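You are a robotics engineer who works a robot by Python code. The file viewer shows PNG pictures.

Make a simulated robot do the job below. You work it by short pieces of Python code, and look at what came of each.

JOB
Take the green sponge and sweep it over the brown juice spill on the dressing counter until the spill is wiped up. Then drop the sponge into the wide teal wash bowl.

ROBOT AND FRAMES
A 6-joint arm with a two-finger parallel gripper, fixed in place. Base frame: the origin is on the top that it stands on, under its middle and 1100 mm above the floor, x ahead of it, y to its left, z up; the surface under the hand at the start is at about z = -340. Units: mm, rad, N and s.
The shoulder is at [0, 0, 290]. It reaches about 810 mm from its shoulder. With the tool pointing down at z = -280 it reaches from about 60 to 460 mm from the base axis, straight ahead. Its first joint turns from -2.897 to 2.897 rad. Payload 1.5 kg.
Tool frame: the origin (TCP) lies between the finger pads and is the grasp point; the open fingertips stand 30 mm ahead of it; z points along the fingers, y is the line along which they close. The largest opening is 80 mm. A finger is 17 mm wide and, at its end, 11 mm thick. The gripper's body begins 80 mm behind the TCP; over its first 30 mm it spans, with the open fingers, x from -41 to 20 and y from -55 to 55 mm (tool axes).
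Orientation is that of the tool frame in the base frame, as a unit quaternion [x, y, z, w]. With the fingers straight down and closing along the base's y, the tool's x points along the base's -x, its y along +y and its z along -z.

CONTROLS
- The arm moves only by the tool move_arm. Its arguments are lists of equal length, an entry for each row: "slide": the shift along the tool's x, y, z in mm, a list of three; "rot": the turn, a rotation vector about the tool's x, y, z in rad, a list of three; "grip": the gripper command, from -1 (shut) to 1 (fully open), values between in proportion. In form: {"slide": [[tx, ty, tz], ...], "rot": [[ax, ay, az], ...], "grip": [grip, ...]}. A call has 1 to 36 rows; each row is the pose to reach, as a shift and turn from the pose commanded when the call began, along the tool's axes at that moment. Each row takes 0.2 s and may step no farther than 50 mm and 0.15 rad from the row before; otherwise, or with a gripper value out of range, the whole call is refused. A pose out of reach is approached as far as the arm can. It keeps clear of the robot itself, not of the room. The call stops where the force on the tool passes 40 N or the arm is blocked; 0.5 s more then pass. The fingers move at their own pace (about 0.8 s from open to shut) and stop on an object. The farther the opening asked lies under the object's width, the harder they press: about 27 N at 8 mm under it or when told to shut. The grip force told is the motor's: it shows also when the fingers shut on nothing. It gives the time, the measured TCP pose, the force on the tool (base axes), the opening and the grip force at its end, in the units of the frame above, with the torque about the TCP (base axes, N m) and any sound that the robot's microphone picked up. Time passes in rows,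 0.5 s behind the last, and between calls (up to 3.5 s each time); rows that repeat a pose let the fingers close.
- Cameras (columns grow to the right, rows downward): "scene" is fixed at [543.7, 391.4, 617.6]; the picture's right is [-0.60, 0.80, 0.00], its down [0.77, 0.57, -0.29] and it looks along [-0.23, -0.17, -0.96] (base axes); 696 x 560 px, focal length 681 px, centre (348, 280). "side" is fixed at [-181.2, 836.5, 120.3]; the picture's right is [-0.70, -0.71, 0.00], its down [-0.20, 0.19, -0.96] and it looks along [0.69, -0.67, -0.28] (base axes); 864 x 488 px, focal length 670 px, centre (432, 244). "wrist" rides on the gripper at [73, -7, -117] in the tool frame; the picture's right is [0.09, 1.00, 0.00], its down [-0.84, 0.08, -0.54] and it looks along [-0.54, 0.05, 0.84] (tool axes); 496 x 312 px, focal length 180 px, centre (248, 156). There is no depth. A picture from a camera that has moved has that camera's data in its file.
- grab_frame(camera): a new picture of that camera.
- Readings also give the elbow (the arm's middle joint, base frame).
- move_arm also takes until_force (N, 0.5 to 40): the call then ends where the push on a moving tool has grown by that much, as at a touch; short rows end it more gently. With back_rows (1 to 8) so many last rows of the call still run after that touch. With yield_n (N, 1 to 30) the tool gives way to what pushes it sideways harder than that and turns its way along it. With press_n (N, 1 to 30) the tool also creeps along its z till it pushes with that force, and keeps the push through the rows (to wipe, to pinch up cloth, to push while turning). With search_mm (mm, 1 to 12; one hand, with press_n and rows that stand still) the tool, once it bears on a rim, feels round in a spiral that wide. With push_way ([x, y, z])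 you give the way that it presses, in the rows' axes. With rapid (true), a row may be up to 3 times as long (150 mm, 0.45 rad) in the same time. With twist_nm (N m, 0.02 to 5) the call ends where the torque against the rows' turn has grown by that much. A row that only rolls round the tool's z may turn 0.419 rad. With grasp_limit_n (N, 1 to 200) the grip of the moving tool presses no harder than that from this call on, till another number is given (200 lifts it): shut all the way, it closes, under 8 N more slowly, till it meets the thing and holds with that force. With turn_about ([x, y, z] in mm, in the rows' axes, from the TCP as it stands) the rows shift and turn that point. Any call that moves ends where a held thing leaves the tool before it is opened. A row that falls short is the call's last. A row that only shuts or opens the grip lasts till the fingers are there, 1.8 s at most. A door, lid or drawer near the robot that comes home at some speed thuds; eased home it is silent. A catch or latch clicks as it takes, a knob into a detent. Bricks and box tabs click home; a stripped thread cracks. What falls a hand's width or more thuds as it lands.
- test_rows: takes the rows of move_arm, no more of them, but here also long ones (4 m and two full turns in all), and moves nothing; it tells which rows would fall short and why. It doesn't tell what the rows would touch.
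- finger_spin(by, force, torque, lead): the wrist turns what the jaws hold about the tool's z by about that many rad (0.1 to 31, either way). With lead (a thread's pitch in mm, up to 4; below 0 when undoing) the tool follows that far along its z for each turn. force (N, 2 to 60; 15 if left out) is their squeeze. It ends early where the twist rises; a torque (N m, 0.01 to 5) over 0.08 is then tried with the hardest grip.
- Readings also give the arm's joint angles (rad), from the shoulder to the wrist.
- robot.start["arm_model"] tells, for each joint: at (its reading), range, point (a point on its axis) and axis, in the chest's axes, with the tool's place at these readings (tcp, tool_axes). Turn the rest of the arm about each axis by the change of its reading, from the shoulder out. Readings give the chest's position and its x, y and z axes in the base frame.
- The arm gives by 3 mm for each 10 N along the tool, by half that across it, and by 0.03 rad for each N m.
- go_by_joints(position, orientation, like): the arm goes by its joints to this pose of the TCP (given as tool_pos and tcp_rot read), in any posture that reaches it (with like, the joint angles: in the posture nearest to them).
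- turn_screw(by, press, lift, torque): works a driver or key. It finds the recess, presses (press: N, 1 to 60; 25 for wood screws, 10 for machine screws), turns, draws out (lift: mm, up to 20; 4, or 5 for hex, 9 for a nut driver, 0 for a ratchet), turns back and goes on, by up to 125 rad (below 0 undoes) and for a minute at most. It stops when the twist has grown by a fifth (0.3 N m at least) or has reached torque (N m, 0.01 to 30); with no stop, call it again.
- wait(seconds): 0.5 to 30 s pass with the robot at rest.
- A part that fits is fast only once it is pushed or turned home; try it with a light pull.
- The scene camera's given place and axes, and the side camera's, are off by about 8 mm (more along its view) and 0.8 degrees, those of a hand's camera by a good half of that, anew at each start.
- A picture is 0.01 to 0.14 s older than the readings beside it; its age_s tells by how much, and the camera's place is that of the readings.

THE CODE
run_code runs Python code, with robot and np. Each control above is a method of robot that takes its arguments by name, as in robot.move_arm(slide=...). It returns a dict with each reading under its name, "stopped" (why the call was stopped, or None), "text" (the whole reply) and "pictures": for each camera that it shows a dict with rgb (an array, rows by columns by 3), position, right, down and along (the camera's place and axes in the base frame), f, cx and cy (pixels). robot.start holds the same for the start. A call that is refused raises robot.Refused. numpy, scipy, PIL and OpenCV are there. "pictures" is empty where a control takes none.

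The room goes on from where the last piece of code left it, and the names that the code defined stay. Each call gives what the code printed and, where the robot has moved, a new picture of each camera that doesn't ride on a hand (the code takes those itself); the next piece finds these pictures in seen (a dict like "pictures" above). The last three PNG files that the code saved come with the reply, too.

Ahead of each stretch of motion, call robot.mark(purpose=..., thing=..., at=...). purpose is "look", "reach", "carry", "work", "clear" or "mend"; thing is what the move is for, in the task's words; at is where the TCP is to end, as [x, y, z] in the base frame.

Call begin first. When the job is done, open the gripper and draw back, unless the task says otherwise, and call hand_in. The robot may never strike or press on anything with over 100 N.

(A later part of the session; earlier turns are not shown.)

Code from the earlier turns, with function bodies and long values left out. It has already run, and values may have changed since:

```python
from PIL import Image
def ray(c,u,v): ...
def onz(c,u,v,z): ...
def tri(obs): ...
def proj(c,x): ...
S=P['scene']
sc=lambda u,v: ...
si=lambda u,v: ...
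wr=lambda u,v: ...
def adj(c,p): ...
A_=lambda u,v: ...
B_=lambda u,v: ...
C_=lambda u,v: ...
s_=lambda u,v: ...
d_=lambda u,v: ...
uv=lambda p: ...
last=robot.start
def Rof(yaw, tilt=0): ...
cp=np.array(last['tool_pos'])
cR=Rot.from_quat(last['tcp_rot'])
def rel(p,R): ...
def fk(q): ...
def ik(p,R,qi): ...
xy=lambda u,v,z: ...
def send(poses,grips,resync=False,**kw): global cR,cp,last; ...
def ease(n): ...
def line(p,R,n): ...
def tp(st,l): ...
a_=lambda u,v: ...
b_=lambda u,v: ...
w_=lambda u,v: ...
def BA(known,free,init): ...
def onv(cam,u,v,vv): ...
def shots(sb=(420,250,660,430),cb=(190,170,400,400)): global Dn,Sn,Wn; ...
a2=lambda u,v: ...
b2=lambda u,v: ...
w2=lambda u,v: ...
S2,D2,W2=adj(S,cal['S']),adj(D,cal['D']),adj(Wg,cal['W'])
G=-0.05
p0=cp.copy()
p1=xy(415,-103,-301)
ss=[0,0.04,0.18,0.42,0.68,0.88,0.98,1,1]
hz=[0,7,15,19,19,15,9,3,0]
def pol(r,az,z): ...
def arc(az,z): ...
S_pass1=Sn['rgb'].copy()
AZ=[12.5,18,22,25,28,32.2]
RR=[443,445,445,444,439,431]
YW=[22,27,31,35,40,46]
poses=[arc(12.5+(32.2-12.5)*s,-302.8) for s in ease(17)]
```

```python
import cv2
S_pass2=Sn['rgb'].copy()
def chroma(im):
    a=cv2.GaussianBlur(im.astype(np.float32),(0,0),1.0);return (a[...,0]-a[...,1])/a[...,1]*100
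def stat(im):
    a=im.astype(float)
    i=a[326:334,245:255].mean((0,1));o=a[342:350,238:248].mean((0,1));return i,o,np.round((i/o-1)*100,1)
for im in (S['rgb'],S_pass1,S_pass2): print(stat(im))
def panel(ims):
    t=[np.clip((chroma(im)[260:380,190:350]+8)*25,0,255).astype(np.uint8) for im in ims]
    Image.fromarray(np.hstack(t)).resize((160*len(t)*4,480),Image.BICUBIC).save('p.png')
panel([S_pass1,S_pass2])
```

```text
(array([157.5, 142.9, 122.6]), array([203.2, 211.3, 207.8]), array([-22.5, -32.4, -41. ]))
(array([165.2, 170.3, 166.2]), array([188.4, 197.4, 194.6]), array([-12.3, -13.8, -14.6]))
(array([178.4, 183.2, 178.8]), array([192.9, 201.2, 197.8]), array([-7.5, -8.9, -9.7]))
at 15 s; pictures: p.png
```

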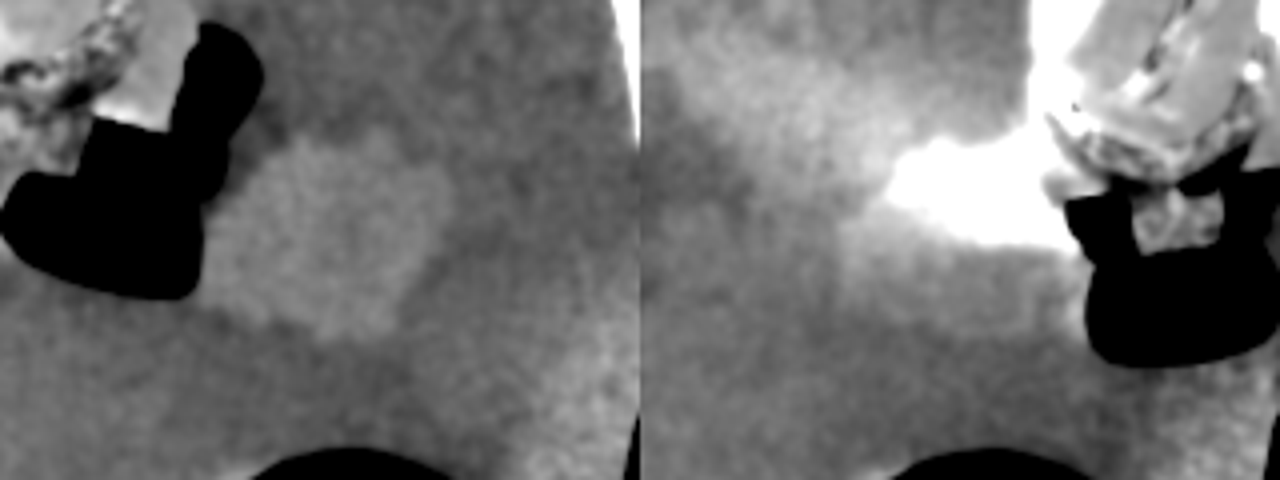

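```python
AZ=[12.5,18,22,25,28,32.2];RR=[443,444,444,443,439,431];YW=[22,27,31,35,40,46]
poses=[arc(32.2+(12.5-32.2)*s,-304.8) for s in ease(17)]
robot.mark(purpose='work',thing='brown juice spill',at=list(map(float,poses[-1][0])))
send(poses,G)
shots(sb=(400,250,640,430))
S_pass3=Sn['rgb'].copy()
def stat2(im):
    a=im.astype(float)
    i=a[305:325,280:294].mean((0,1));o=np.r_[a[300:315,306:312].reshape(-1,3),a[284:290,280:296].reshape(-1,3)].mean(0);return i,o,np.round((i/o-1)*100,1)
for im in (S_pass1,S_pass3): print(stat(im),stat2(im))
```

```text
time_s: 18.9
tool_pos: [431.7, 97.4, -302.1]
tcp_rot: [-0.193, 0.981, 0.002, -0.001]
contact_force: [-0.7, 3.5, 4.7]
torque: [0.13, 0.02, 0.01]
width: 40.7
grasp_force: 7.3
joint angles: [-0.218, 2.012, 0.0, 0.518, -0.175, 0.709, -0.358]
elbow: [253.3, 58.6, 134.7]
joints allow a turn about the tool's z of: [3.316, -2.618]
chest position: [-0.0, 0.1, 290.1]
chest axes: [[1.0, 0.0, 0.0001], [0.0, 1.0, 0.0001], [-0.0001, -0.0001, 1.0]]
(array([165.2, 170.3, 166.2]), array([188.4, 197.4, 194.6]), array([-12.3, -13.8, -14.6])) (array([187.7, 193.7, 190.1]), array([200.8, 209.8, 208. ]), array([-6.5, -7.6, -8.6]))
(array([165.7, 173.1, 170.4]), array([188.5, 197.4, 194.5]), array([-12.1, -12.3, -12.4])) (array([191.6, 199.6, 196.8]), array([201. , 210. , 208.1]), array([-4.7, -4.9, -5.4]))
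at 19 s; pictures: scene, side, w.png, b.png, a.png
```

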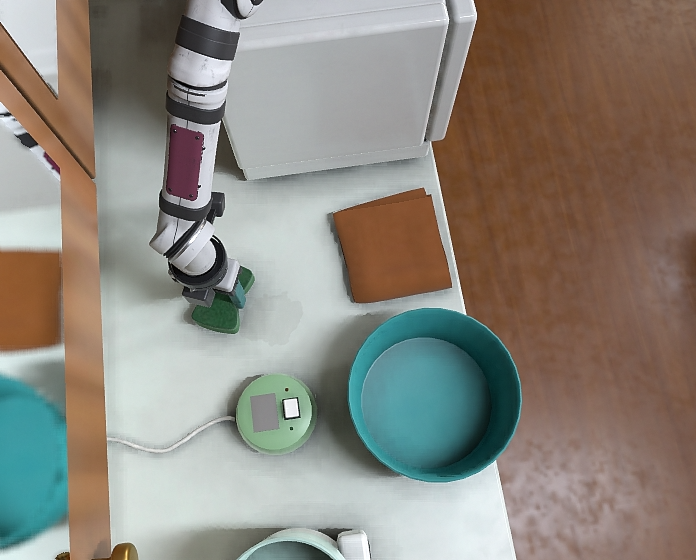

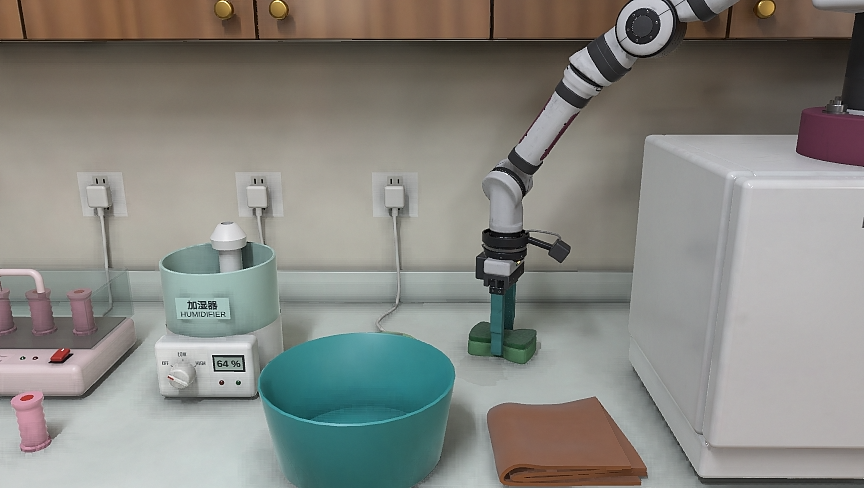

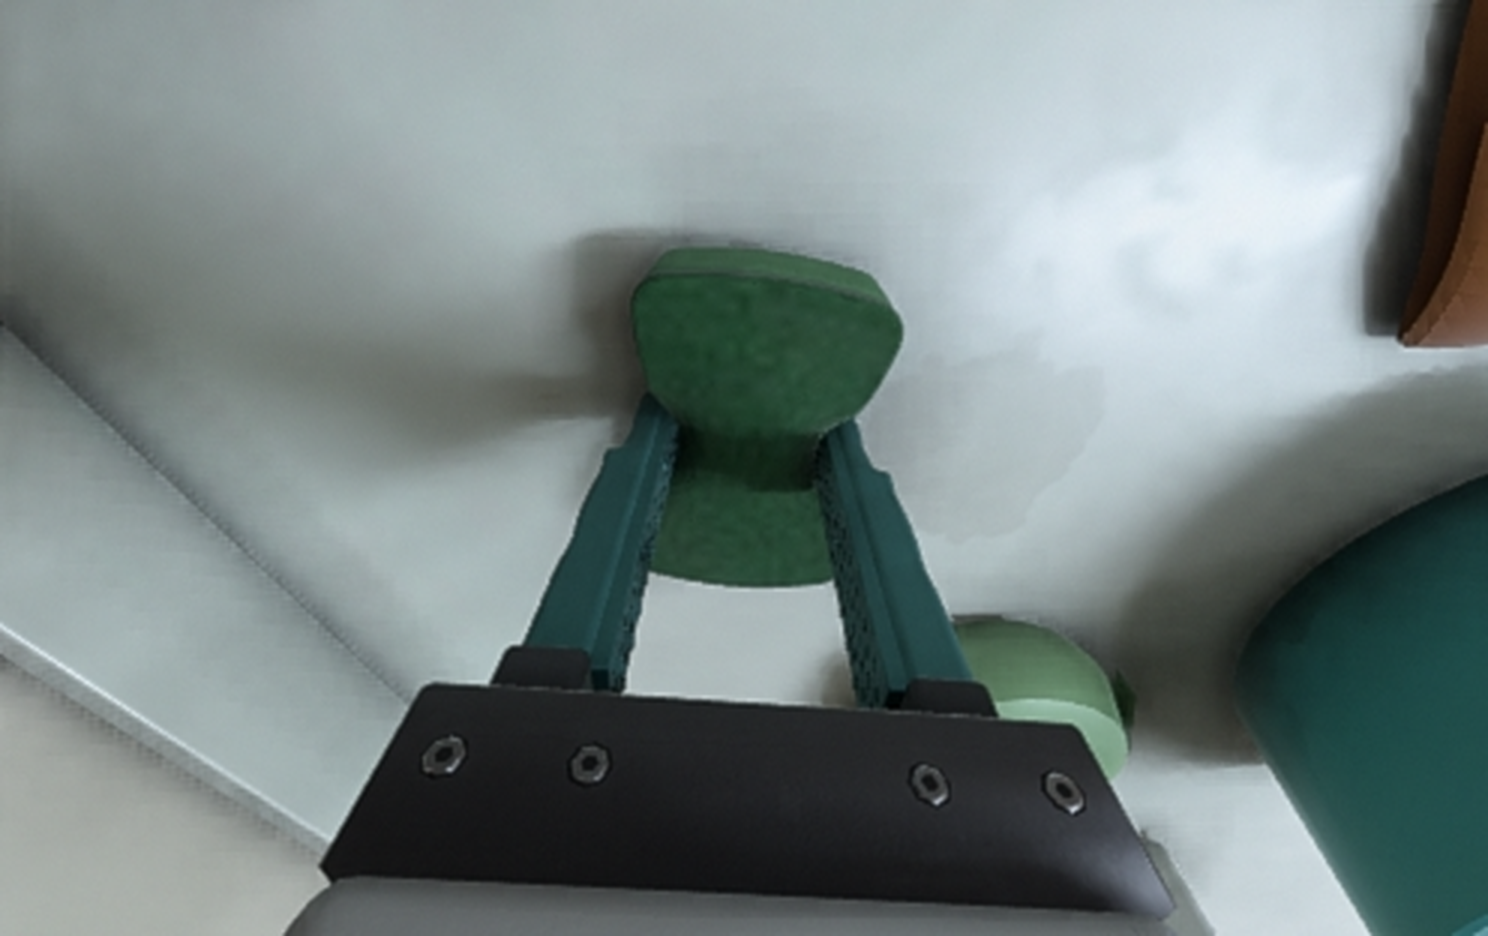

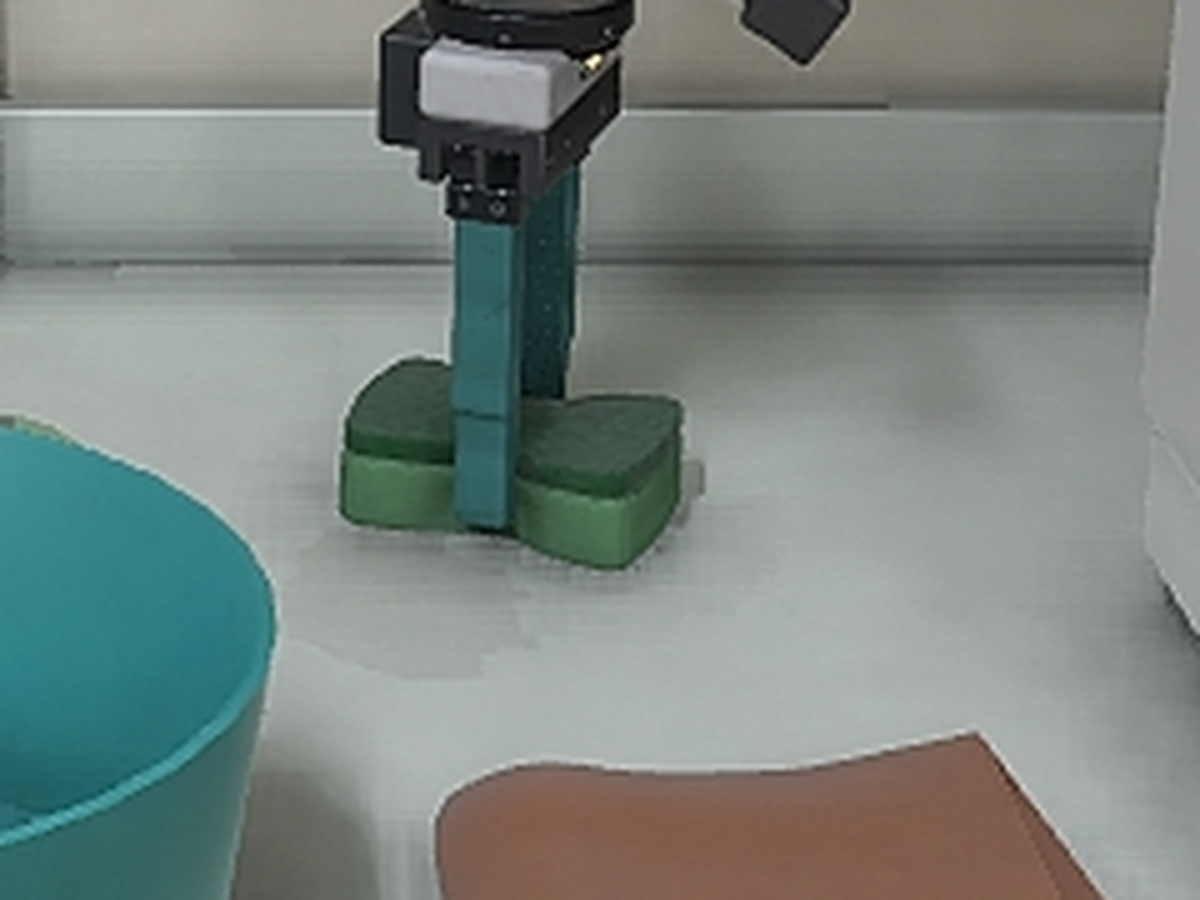

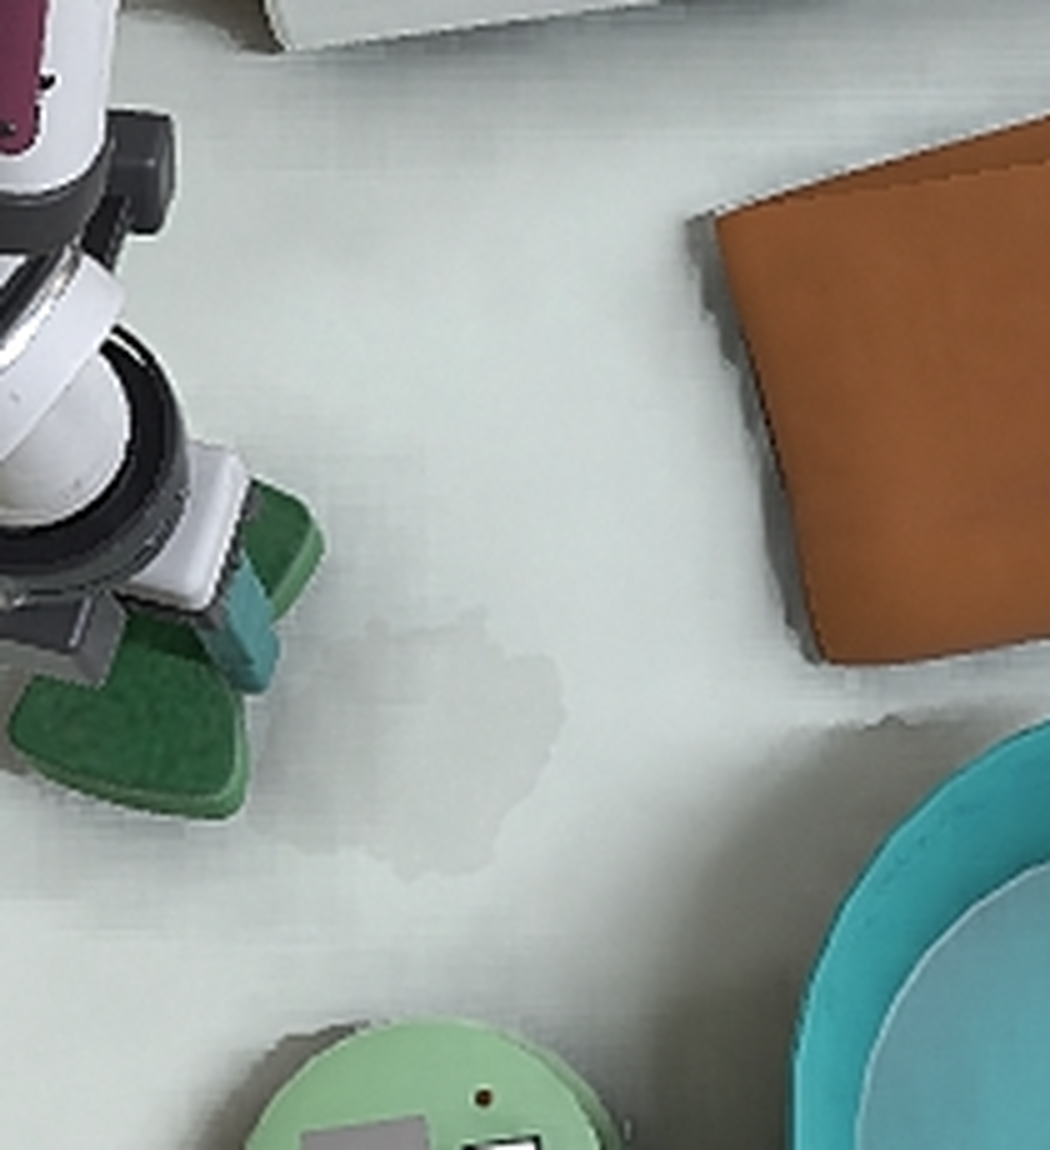

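```python
r=robot.wait(seconds=5);print(r['text'])
shots(sb=(400,250,640,430))
S_wait=Sn['rgb'].copy()
for im in (S_pass1,S_pass3,S_wait): print(stat(im),stat2(im))
```

```text
time_s: 23.9
tool_pos: [431.7, 97.4, -302.1]
tcp_rot: [-0.193, 0.981, 0.001, -0.001]
contact_force: [-1.1, 3.5, 3.8]
mean force: [-0.87, 3.03, 5.16]
torque: [0.17, 0.07, -0.02]
width: 40.7
grasp_force: 7.8
joint angles: [-0.22, 2.012, 0.0, 0.518, -0.178, 0.709, -0.356]
elbow: [253.3, 58.6, 134.7]
chest position: [-0.0, 0.1, 290.1]
chest axes: [[1.0, 0.0, 0.0001], [0.0, 1.0, 0.0001], [-0.0001, -0.0001, 1.0]]
(array([165.2, 170.3, 166.2]), array([188.4, 197.4, 194.6]), array([-12.3, -13.8, -14.6])) (array([187.7, 193.7, 190.1]), array([200.8, 209.8, 208. ]), array([-6.5, -7.6, -8.6]))
(array([165.7, 173.1, 170.4]), array([188.5, 197.4, 194.5]), array([-12.1, -12.3, -12.4])) (array([191.6, 199.6, 196.8]), array([201. , 210. , 208.1]), array([-4.7, -4.9, -5.4]))
(array([167.8, 176.4, 174. ]), array([188.4, 197.4, 194.8]), array([-10.9, -10.7, -10.7])) (array([194.4, 203.1, 200.5]), array([201.1, 210.1, 208.2]), array([-3.3, -3.3, -3.7]))
at 24 s; pictures: scene, side, w.png, b.png, a.png
```

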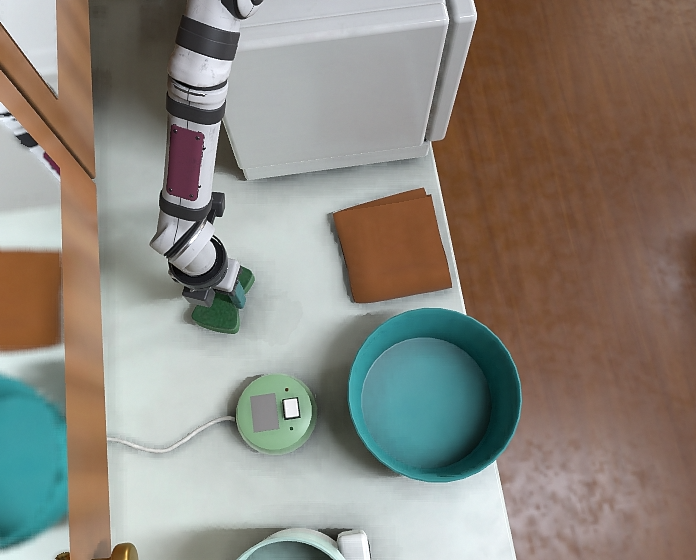

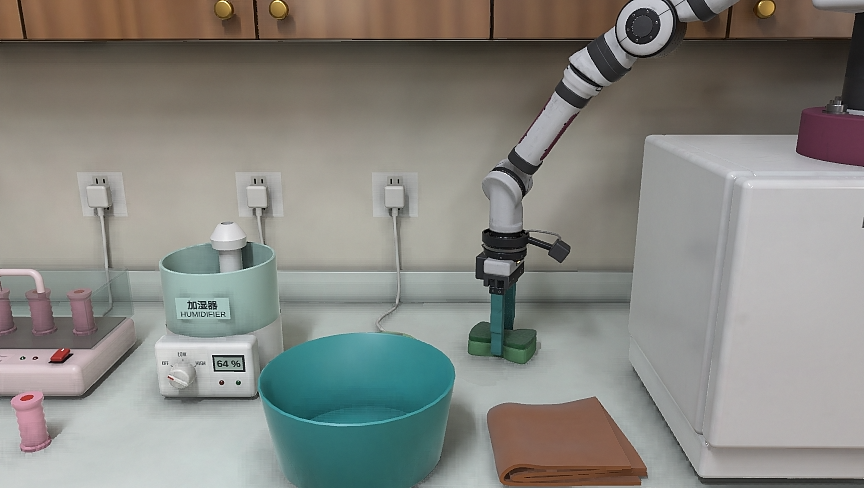

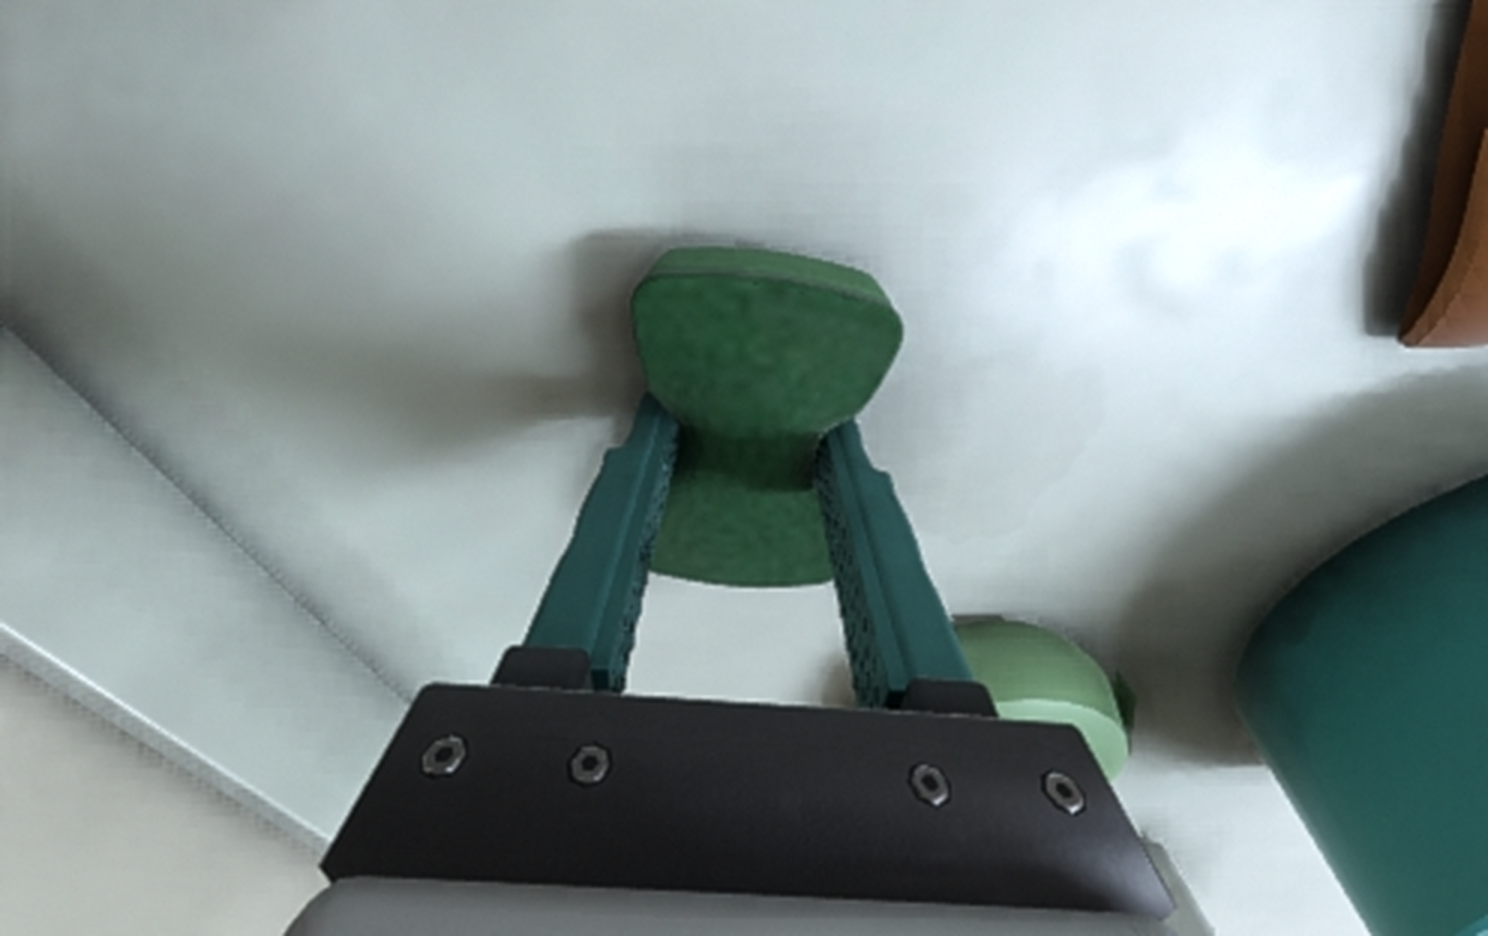

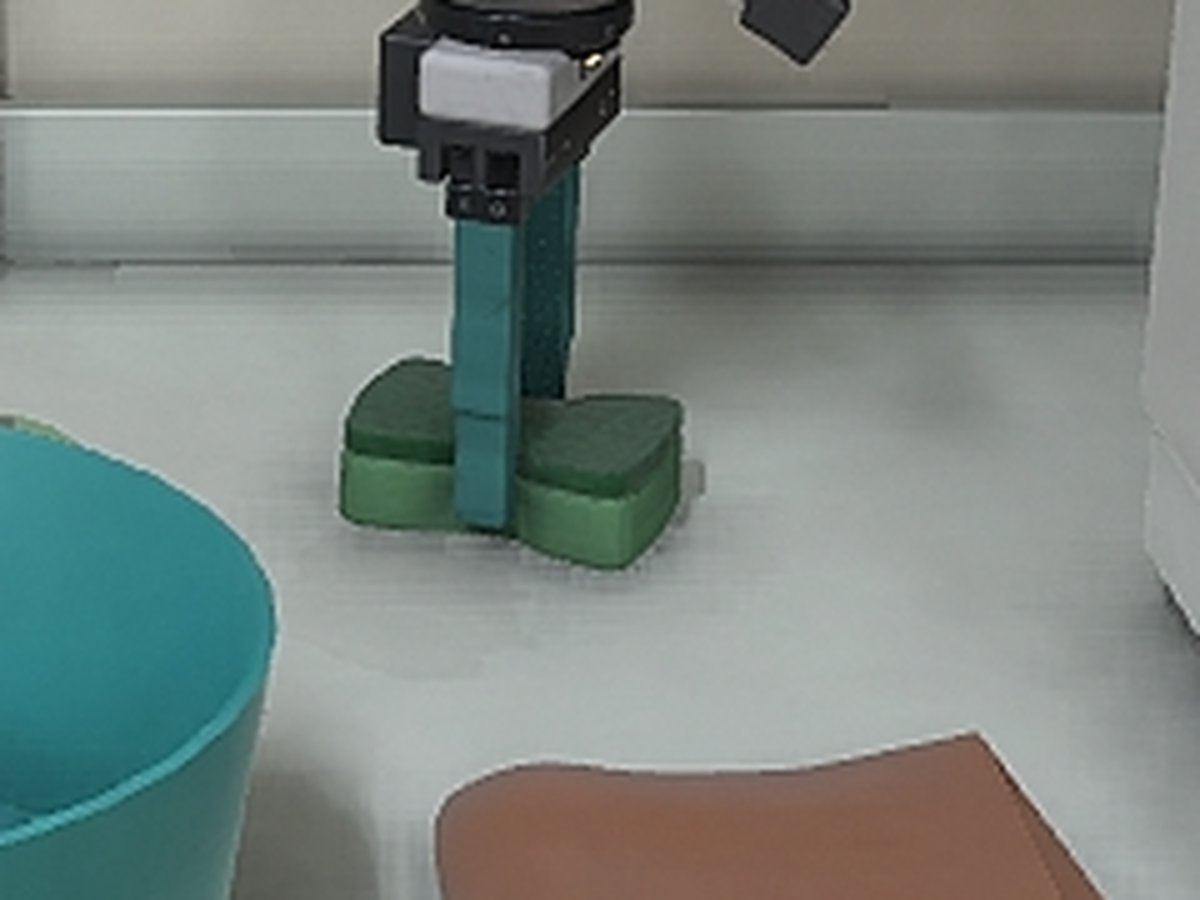

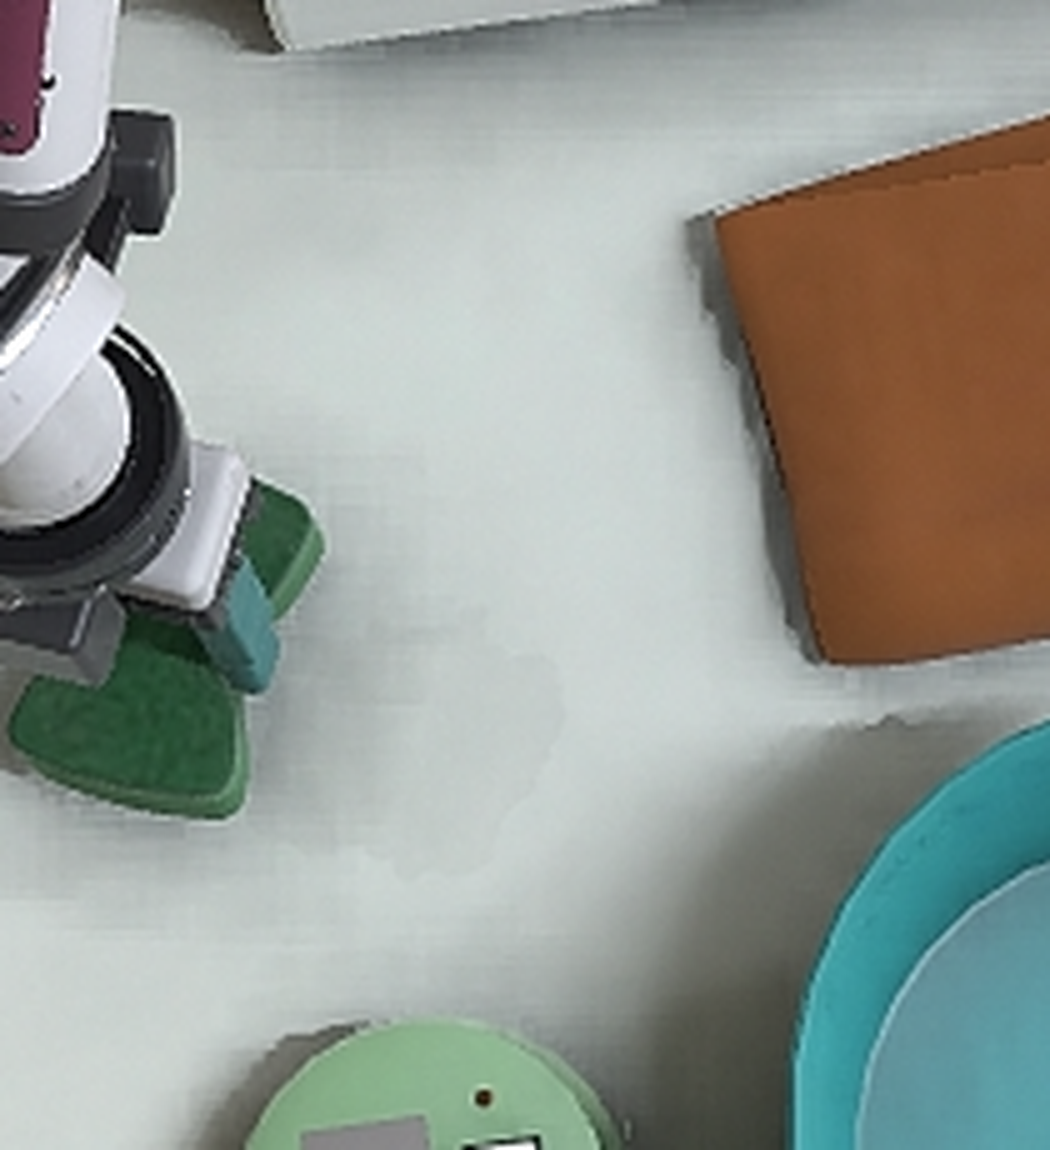

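```python
from scipy.interpolate import PchipInterpolator
def spline(keys,n):
    K=np.array(keys,float);d=np.r_[0,np.cumsum(np.linalg.norm(np.diff(K[:,:3],axis=0),axis=1))]
    f=PchipInterpolator(d/d[-1],K)
    return [(xy(*k[:3]),Rof(k[3],k[4])) for k in f(ease(n))]
u0=uv(cp)
keys=[[*u0,22,0],[u0[0]+3,u0[1]+5,-265,23,0],[405,-180,-185,30,2],[470,-75,-150,39,8],[530,12,-165,45,15],[545,25,-210,47,21],[550,26,-258,47,25]]
poses=spline(keys,22)
q=np.array(last['joint angles'])
rim=np.array([xy(563+110*np.cos(t),26+110*np.sin(t),-242) for t in np.linspace(0,2*np.pi,120)])
body=np.array([[x,y,z] for x in np.linspace(-48,48,9) for y in np.linspace(-32,32,5) for z in (10,41)]+[[x,y,z] for x in (62,95) for y in (-30,15) for z in (-110,-145)]+[[x,y,-80] for x in (-41,20) for y in (-55,55)])
worst=1e9;emax=0
for p,R in poses:
    q,e=ik(p,R,q);B=p+R.apply(body);dmin=np.linalg.norm(B[:,None]-rim[None],axis=2).min();worst=min(worst,dmin);emax=max(e,emax)
print('rim clearance',worst,'ik',emax,np.round(q,2))
sl,ro=zip(*[rel(p,R) for p,R in poses])
t=robot.test_rows(slide=list(sl),rot=list(ro),grip=[G]*len(poses))['text'];print(t)
if worst>25 and 'every row' in t:
    robot.mark(purpose='carry',thing='green sponge',at=list(map(float,poses[-1][0])))
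    send(poses,G)
    shots(sb=(240,230,560,488),cb=(170,240,530,490))
```

```text
rim clearance 34.69113801393537 ik 4.3461352508410895e-11 [-0.8  1.9  0.   0.6 -0.1  0.2  0. ]
every row is in reach
time_s: 28.7
tool_pos: [368.8, 407.4, -257.6]
tcp_rot: [-0.388, 0.896, 0.085, 0.198]
contact_force: [0.5, 0.0, -0.8]
torque: [0.01, -0.01, -0.03]
width: 40.3
grasp_force: 6.8
joint angles: [-0.84, 1.922, 0.0, 0.614, -0.11, 0.195, 0.03]
elbow: [183.6, 204.0, 159.2]
joints allow a turn about the tool's z of: [2.967, -2.967]
chest position: [-0.0, 0.1, 290.1]
chest axes: [[1.0, 0.0, 0.0], [0.0, 1.0, 0.0], [0.0, 0.0, 1.0]]
at 29 s; pictures: scene, side, w.png, b.png, a.png
```

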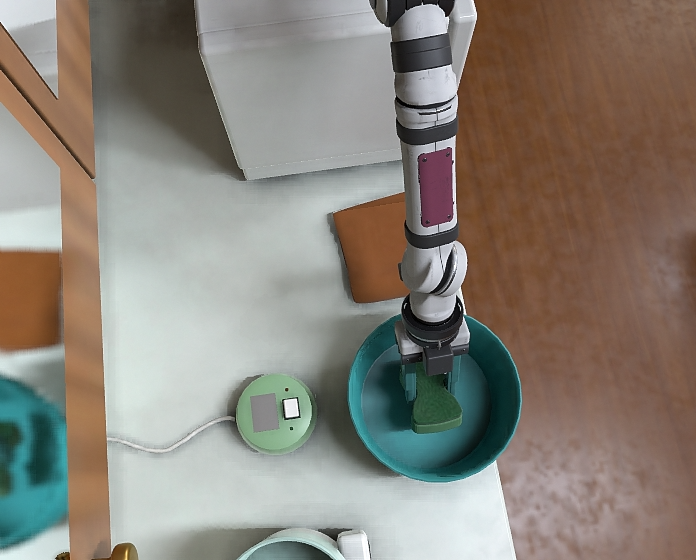

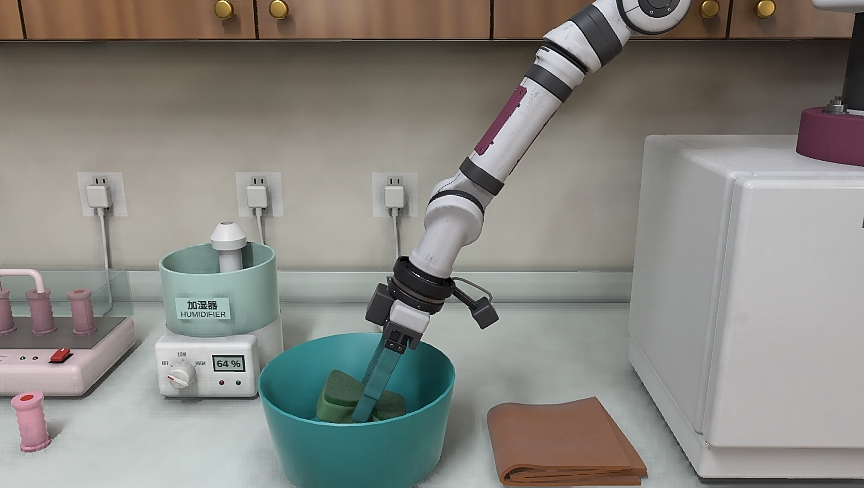

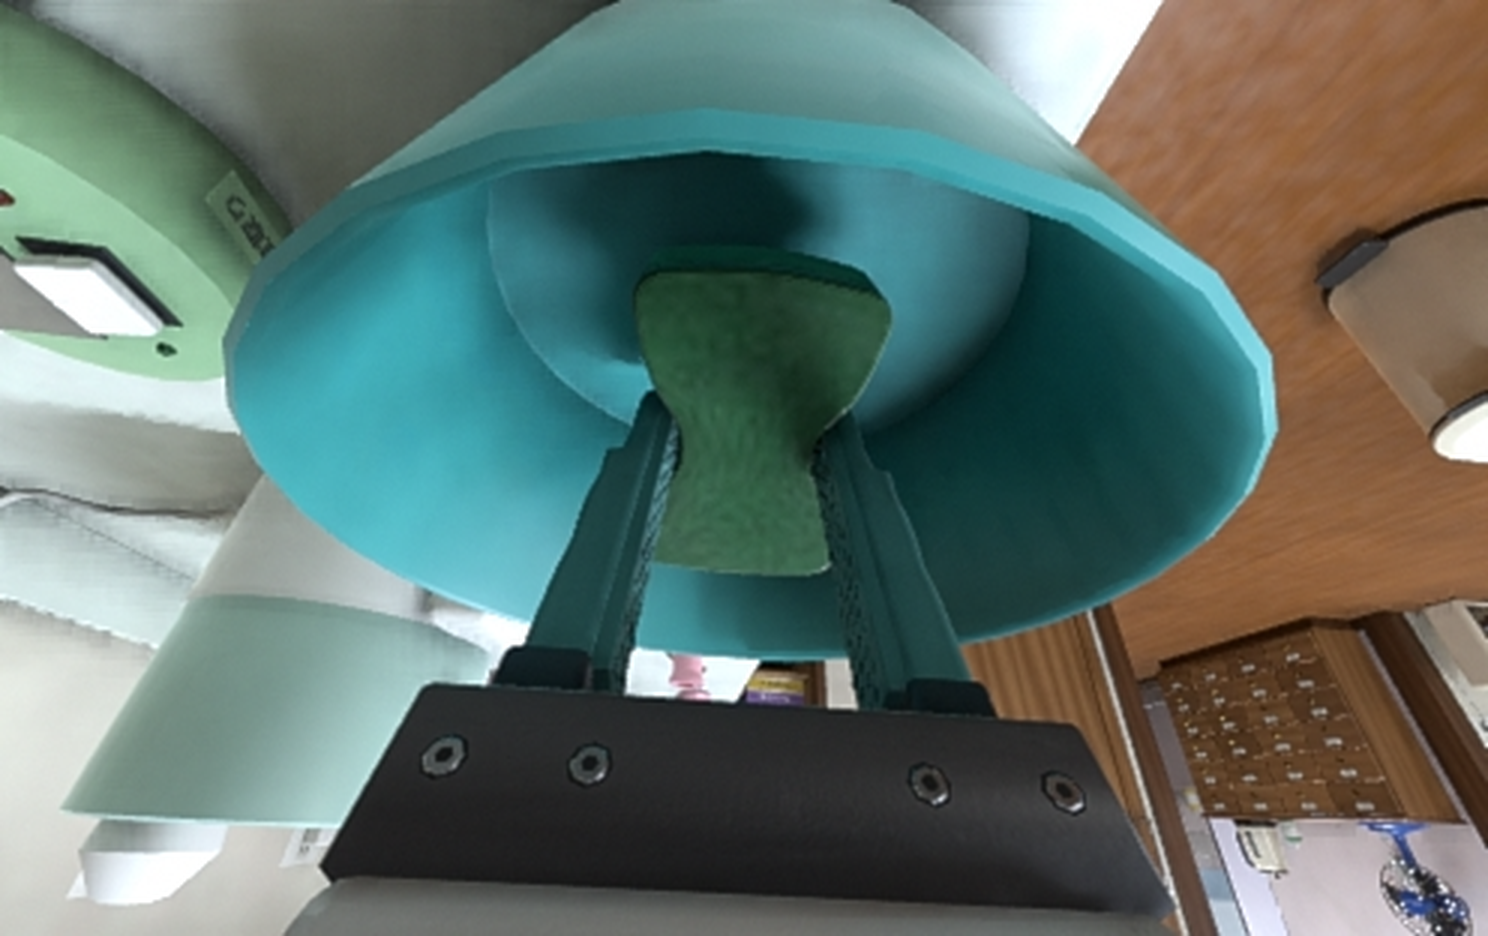

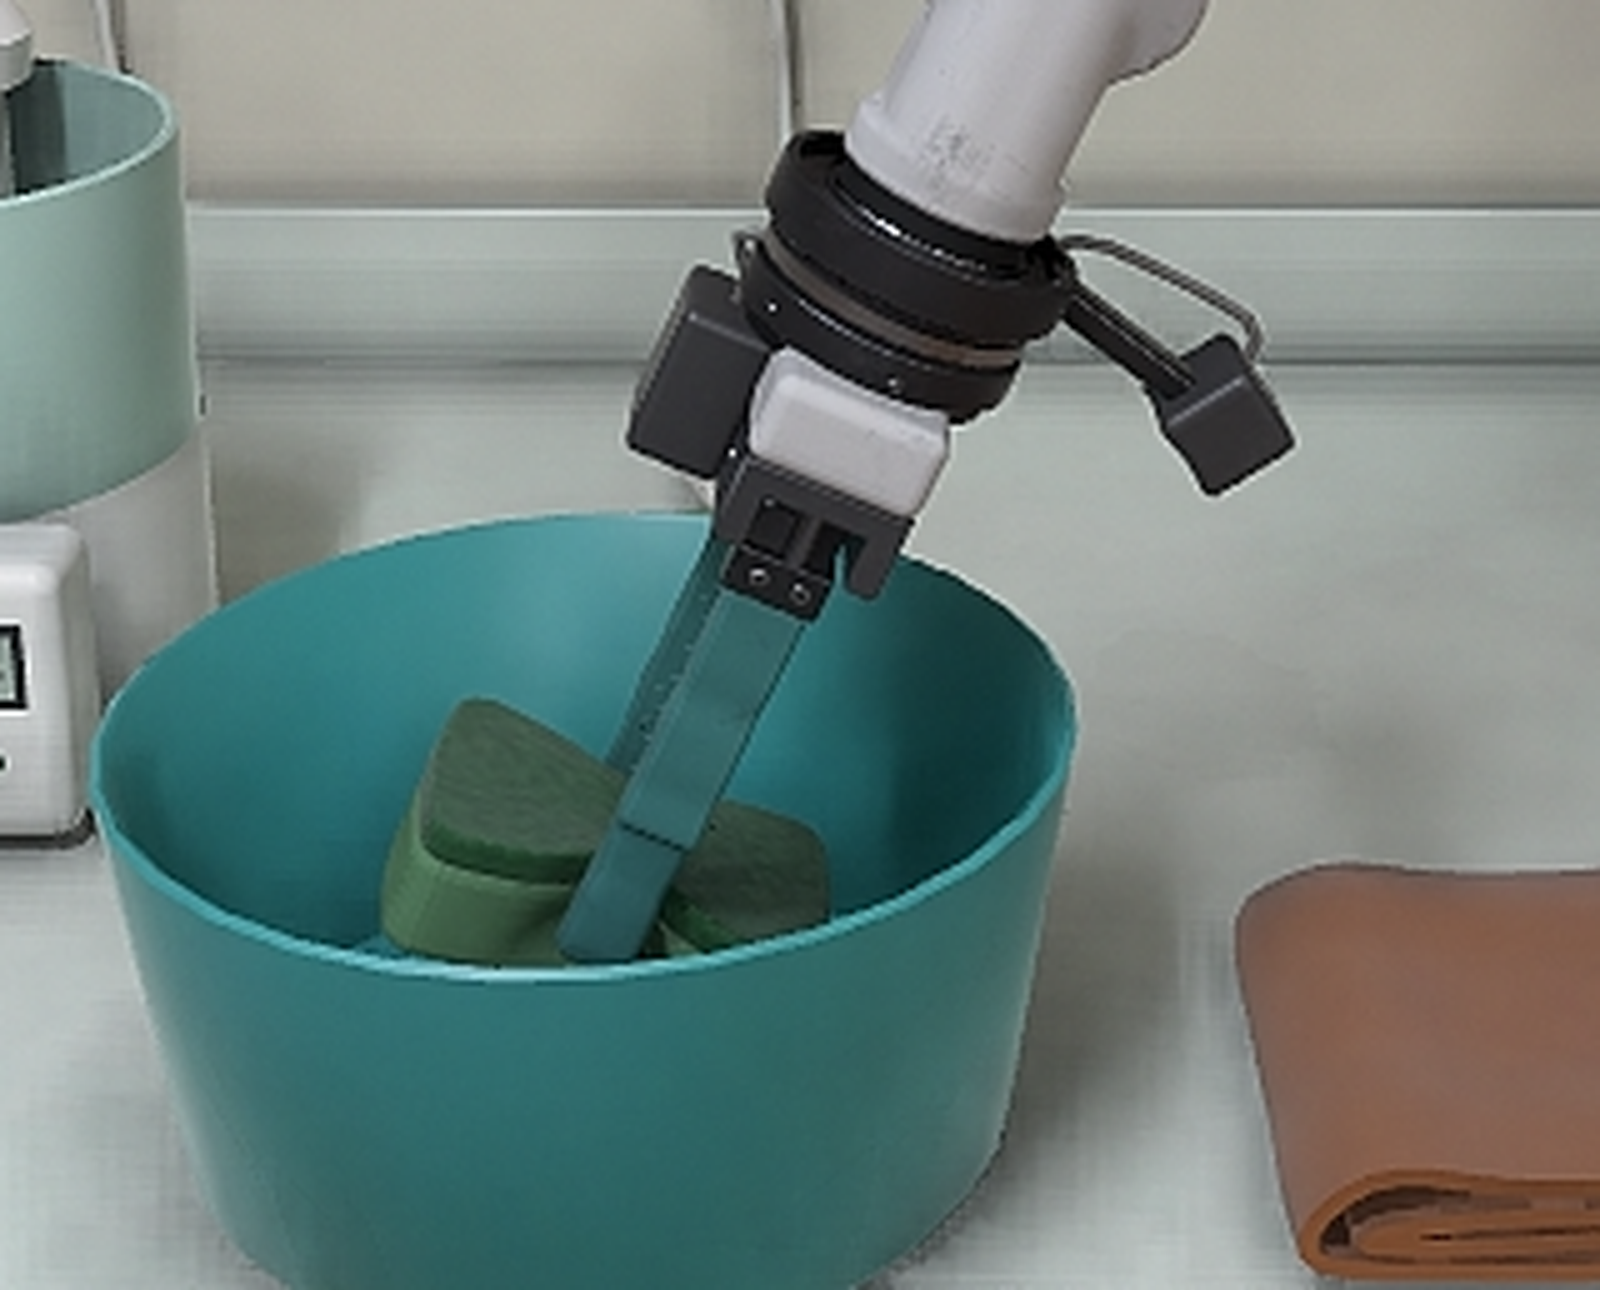

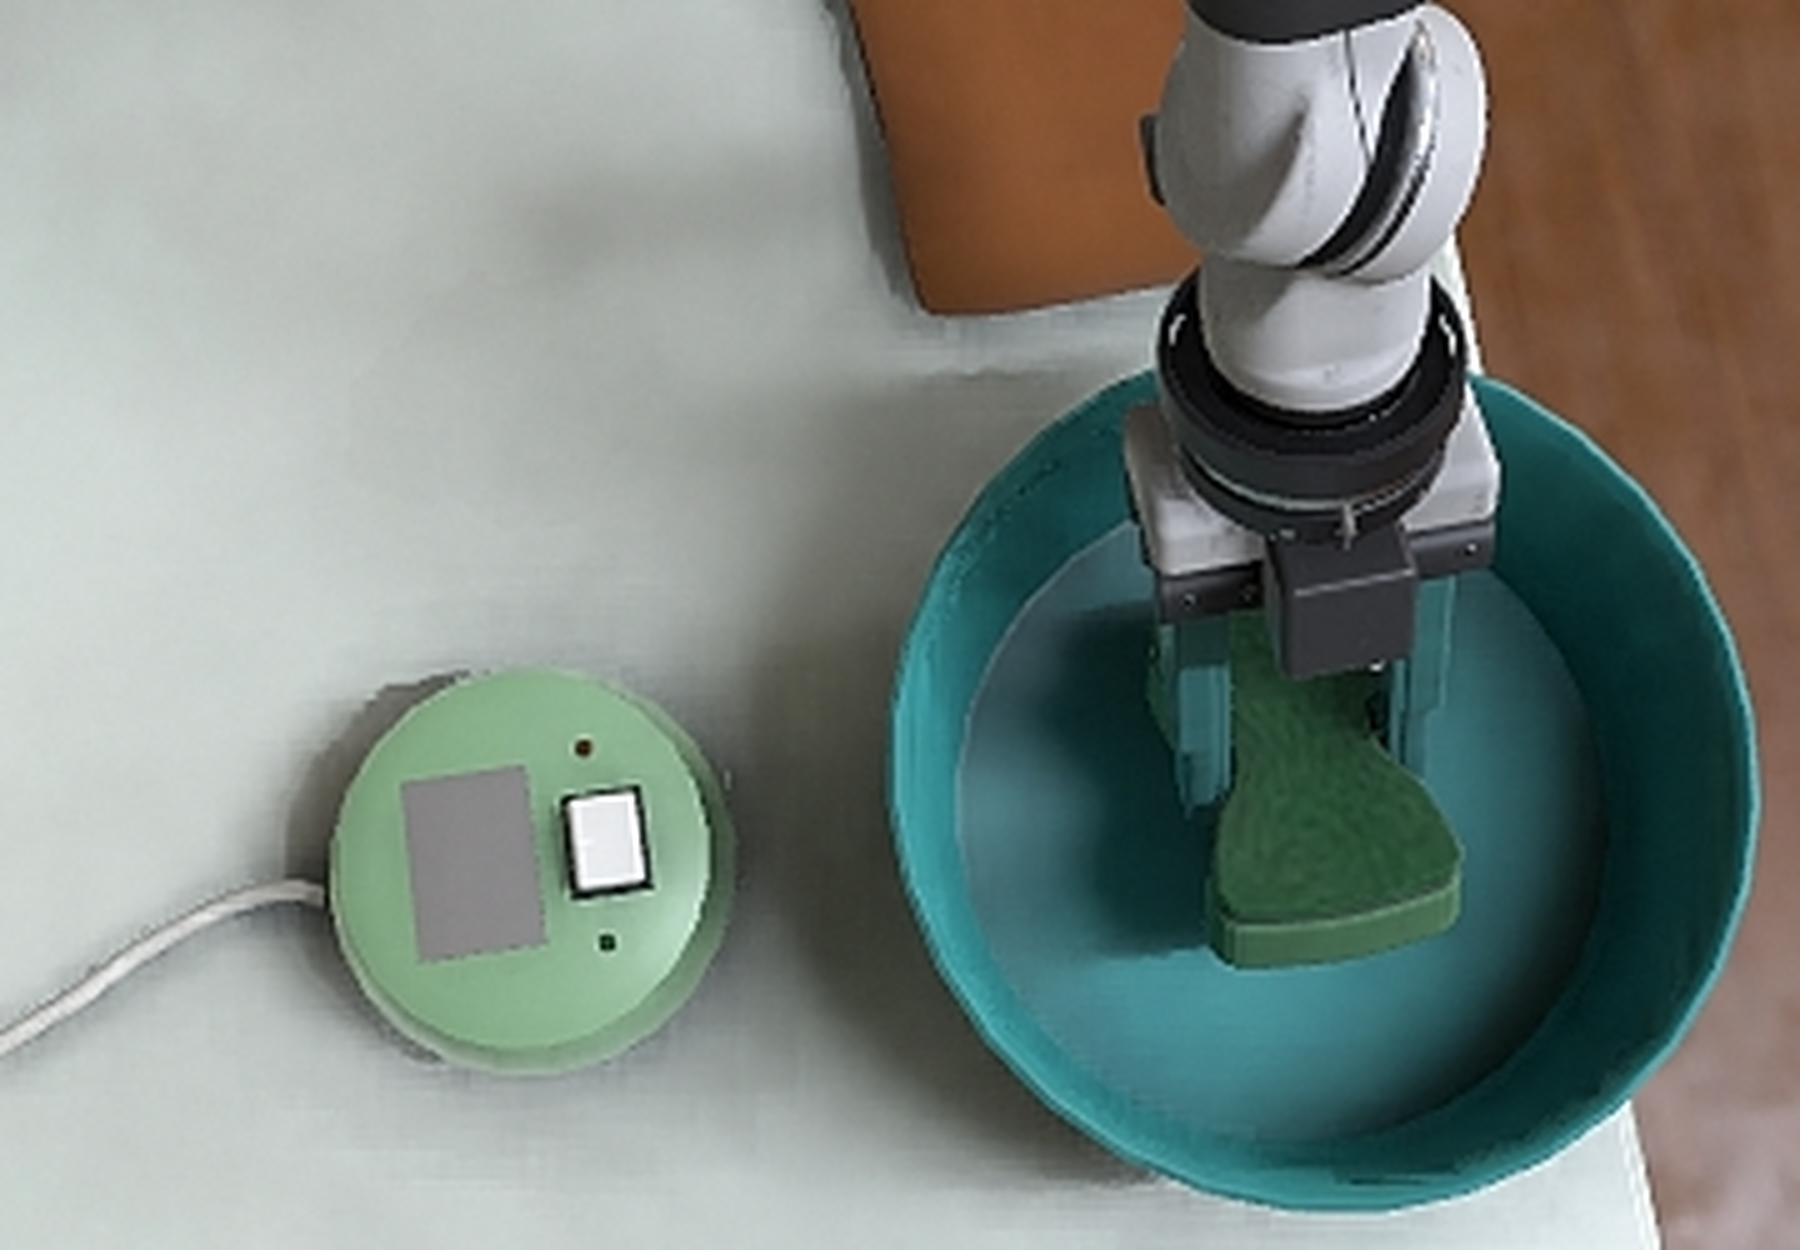

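```python
end=xy(480,24,-90)
robot.mark(purpose='clear',thing='green sponge',at=list(map(float,end)))
send([(cp,cR)],1)
send(line(end,Rof(47,12),8),1)
shots(sb=(240,230,660,488),cb=(170,170,530,490))
```

```text
time_s: 29.5
tool_pos: [369.2, 407.0, -257.6]
tcp_rot: [-0.388, 0.896, 0.085, 0.199]
contact_force: [0.5, -0.1, -0.8]
mean force: [0.2, 0.02, 0.19]
torque: [0.02, 0.01, -0.02]
width: 80.1
grasp_force: 0.0
joint angles: [-0.838, 1.922, 0.0, 0.618, -0.108, 0.194, 0.028]
elbow: [184.1, 204.6, 158.2]
joints allow a turn about the tool's z of: [2.967, -2.967]
chest position: [-0.0, 0.1, 290.1]
chest axes: [[1.0, 0.0, 0.0], [0.0, 1.0, 0.0], [0.0, 0.0, 1.0]]
time_s: 31.5
tool_pos: [322.3, 357.5, -89.6]
tcp_rot: [-0.398, 0.911, 0.04, 0.097]
contact_force: [0.9, -0.1, -0.2]
torque: [-0.02, -0.01, -0.02]
width: 80.1
grasp_force: 0.1
joint angles: [-0.84, 1.194, 0.0, 1.518, -0.099, 0.251, -0.012]
elbow: [195.5, 214.3, 371.6]
joints allow a turn about the tool's z of: [2.967, -2.967]
chest position: [-0.0, 0.1, 290.1]
chest axes: [[1.0, 0.0, 0.0], [0.0, 1.0, 0.0], [0.0, 0.0, 1.0]]
at 32 s; pictures: scene, side, w.png, a.png
```

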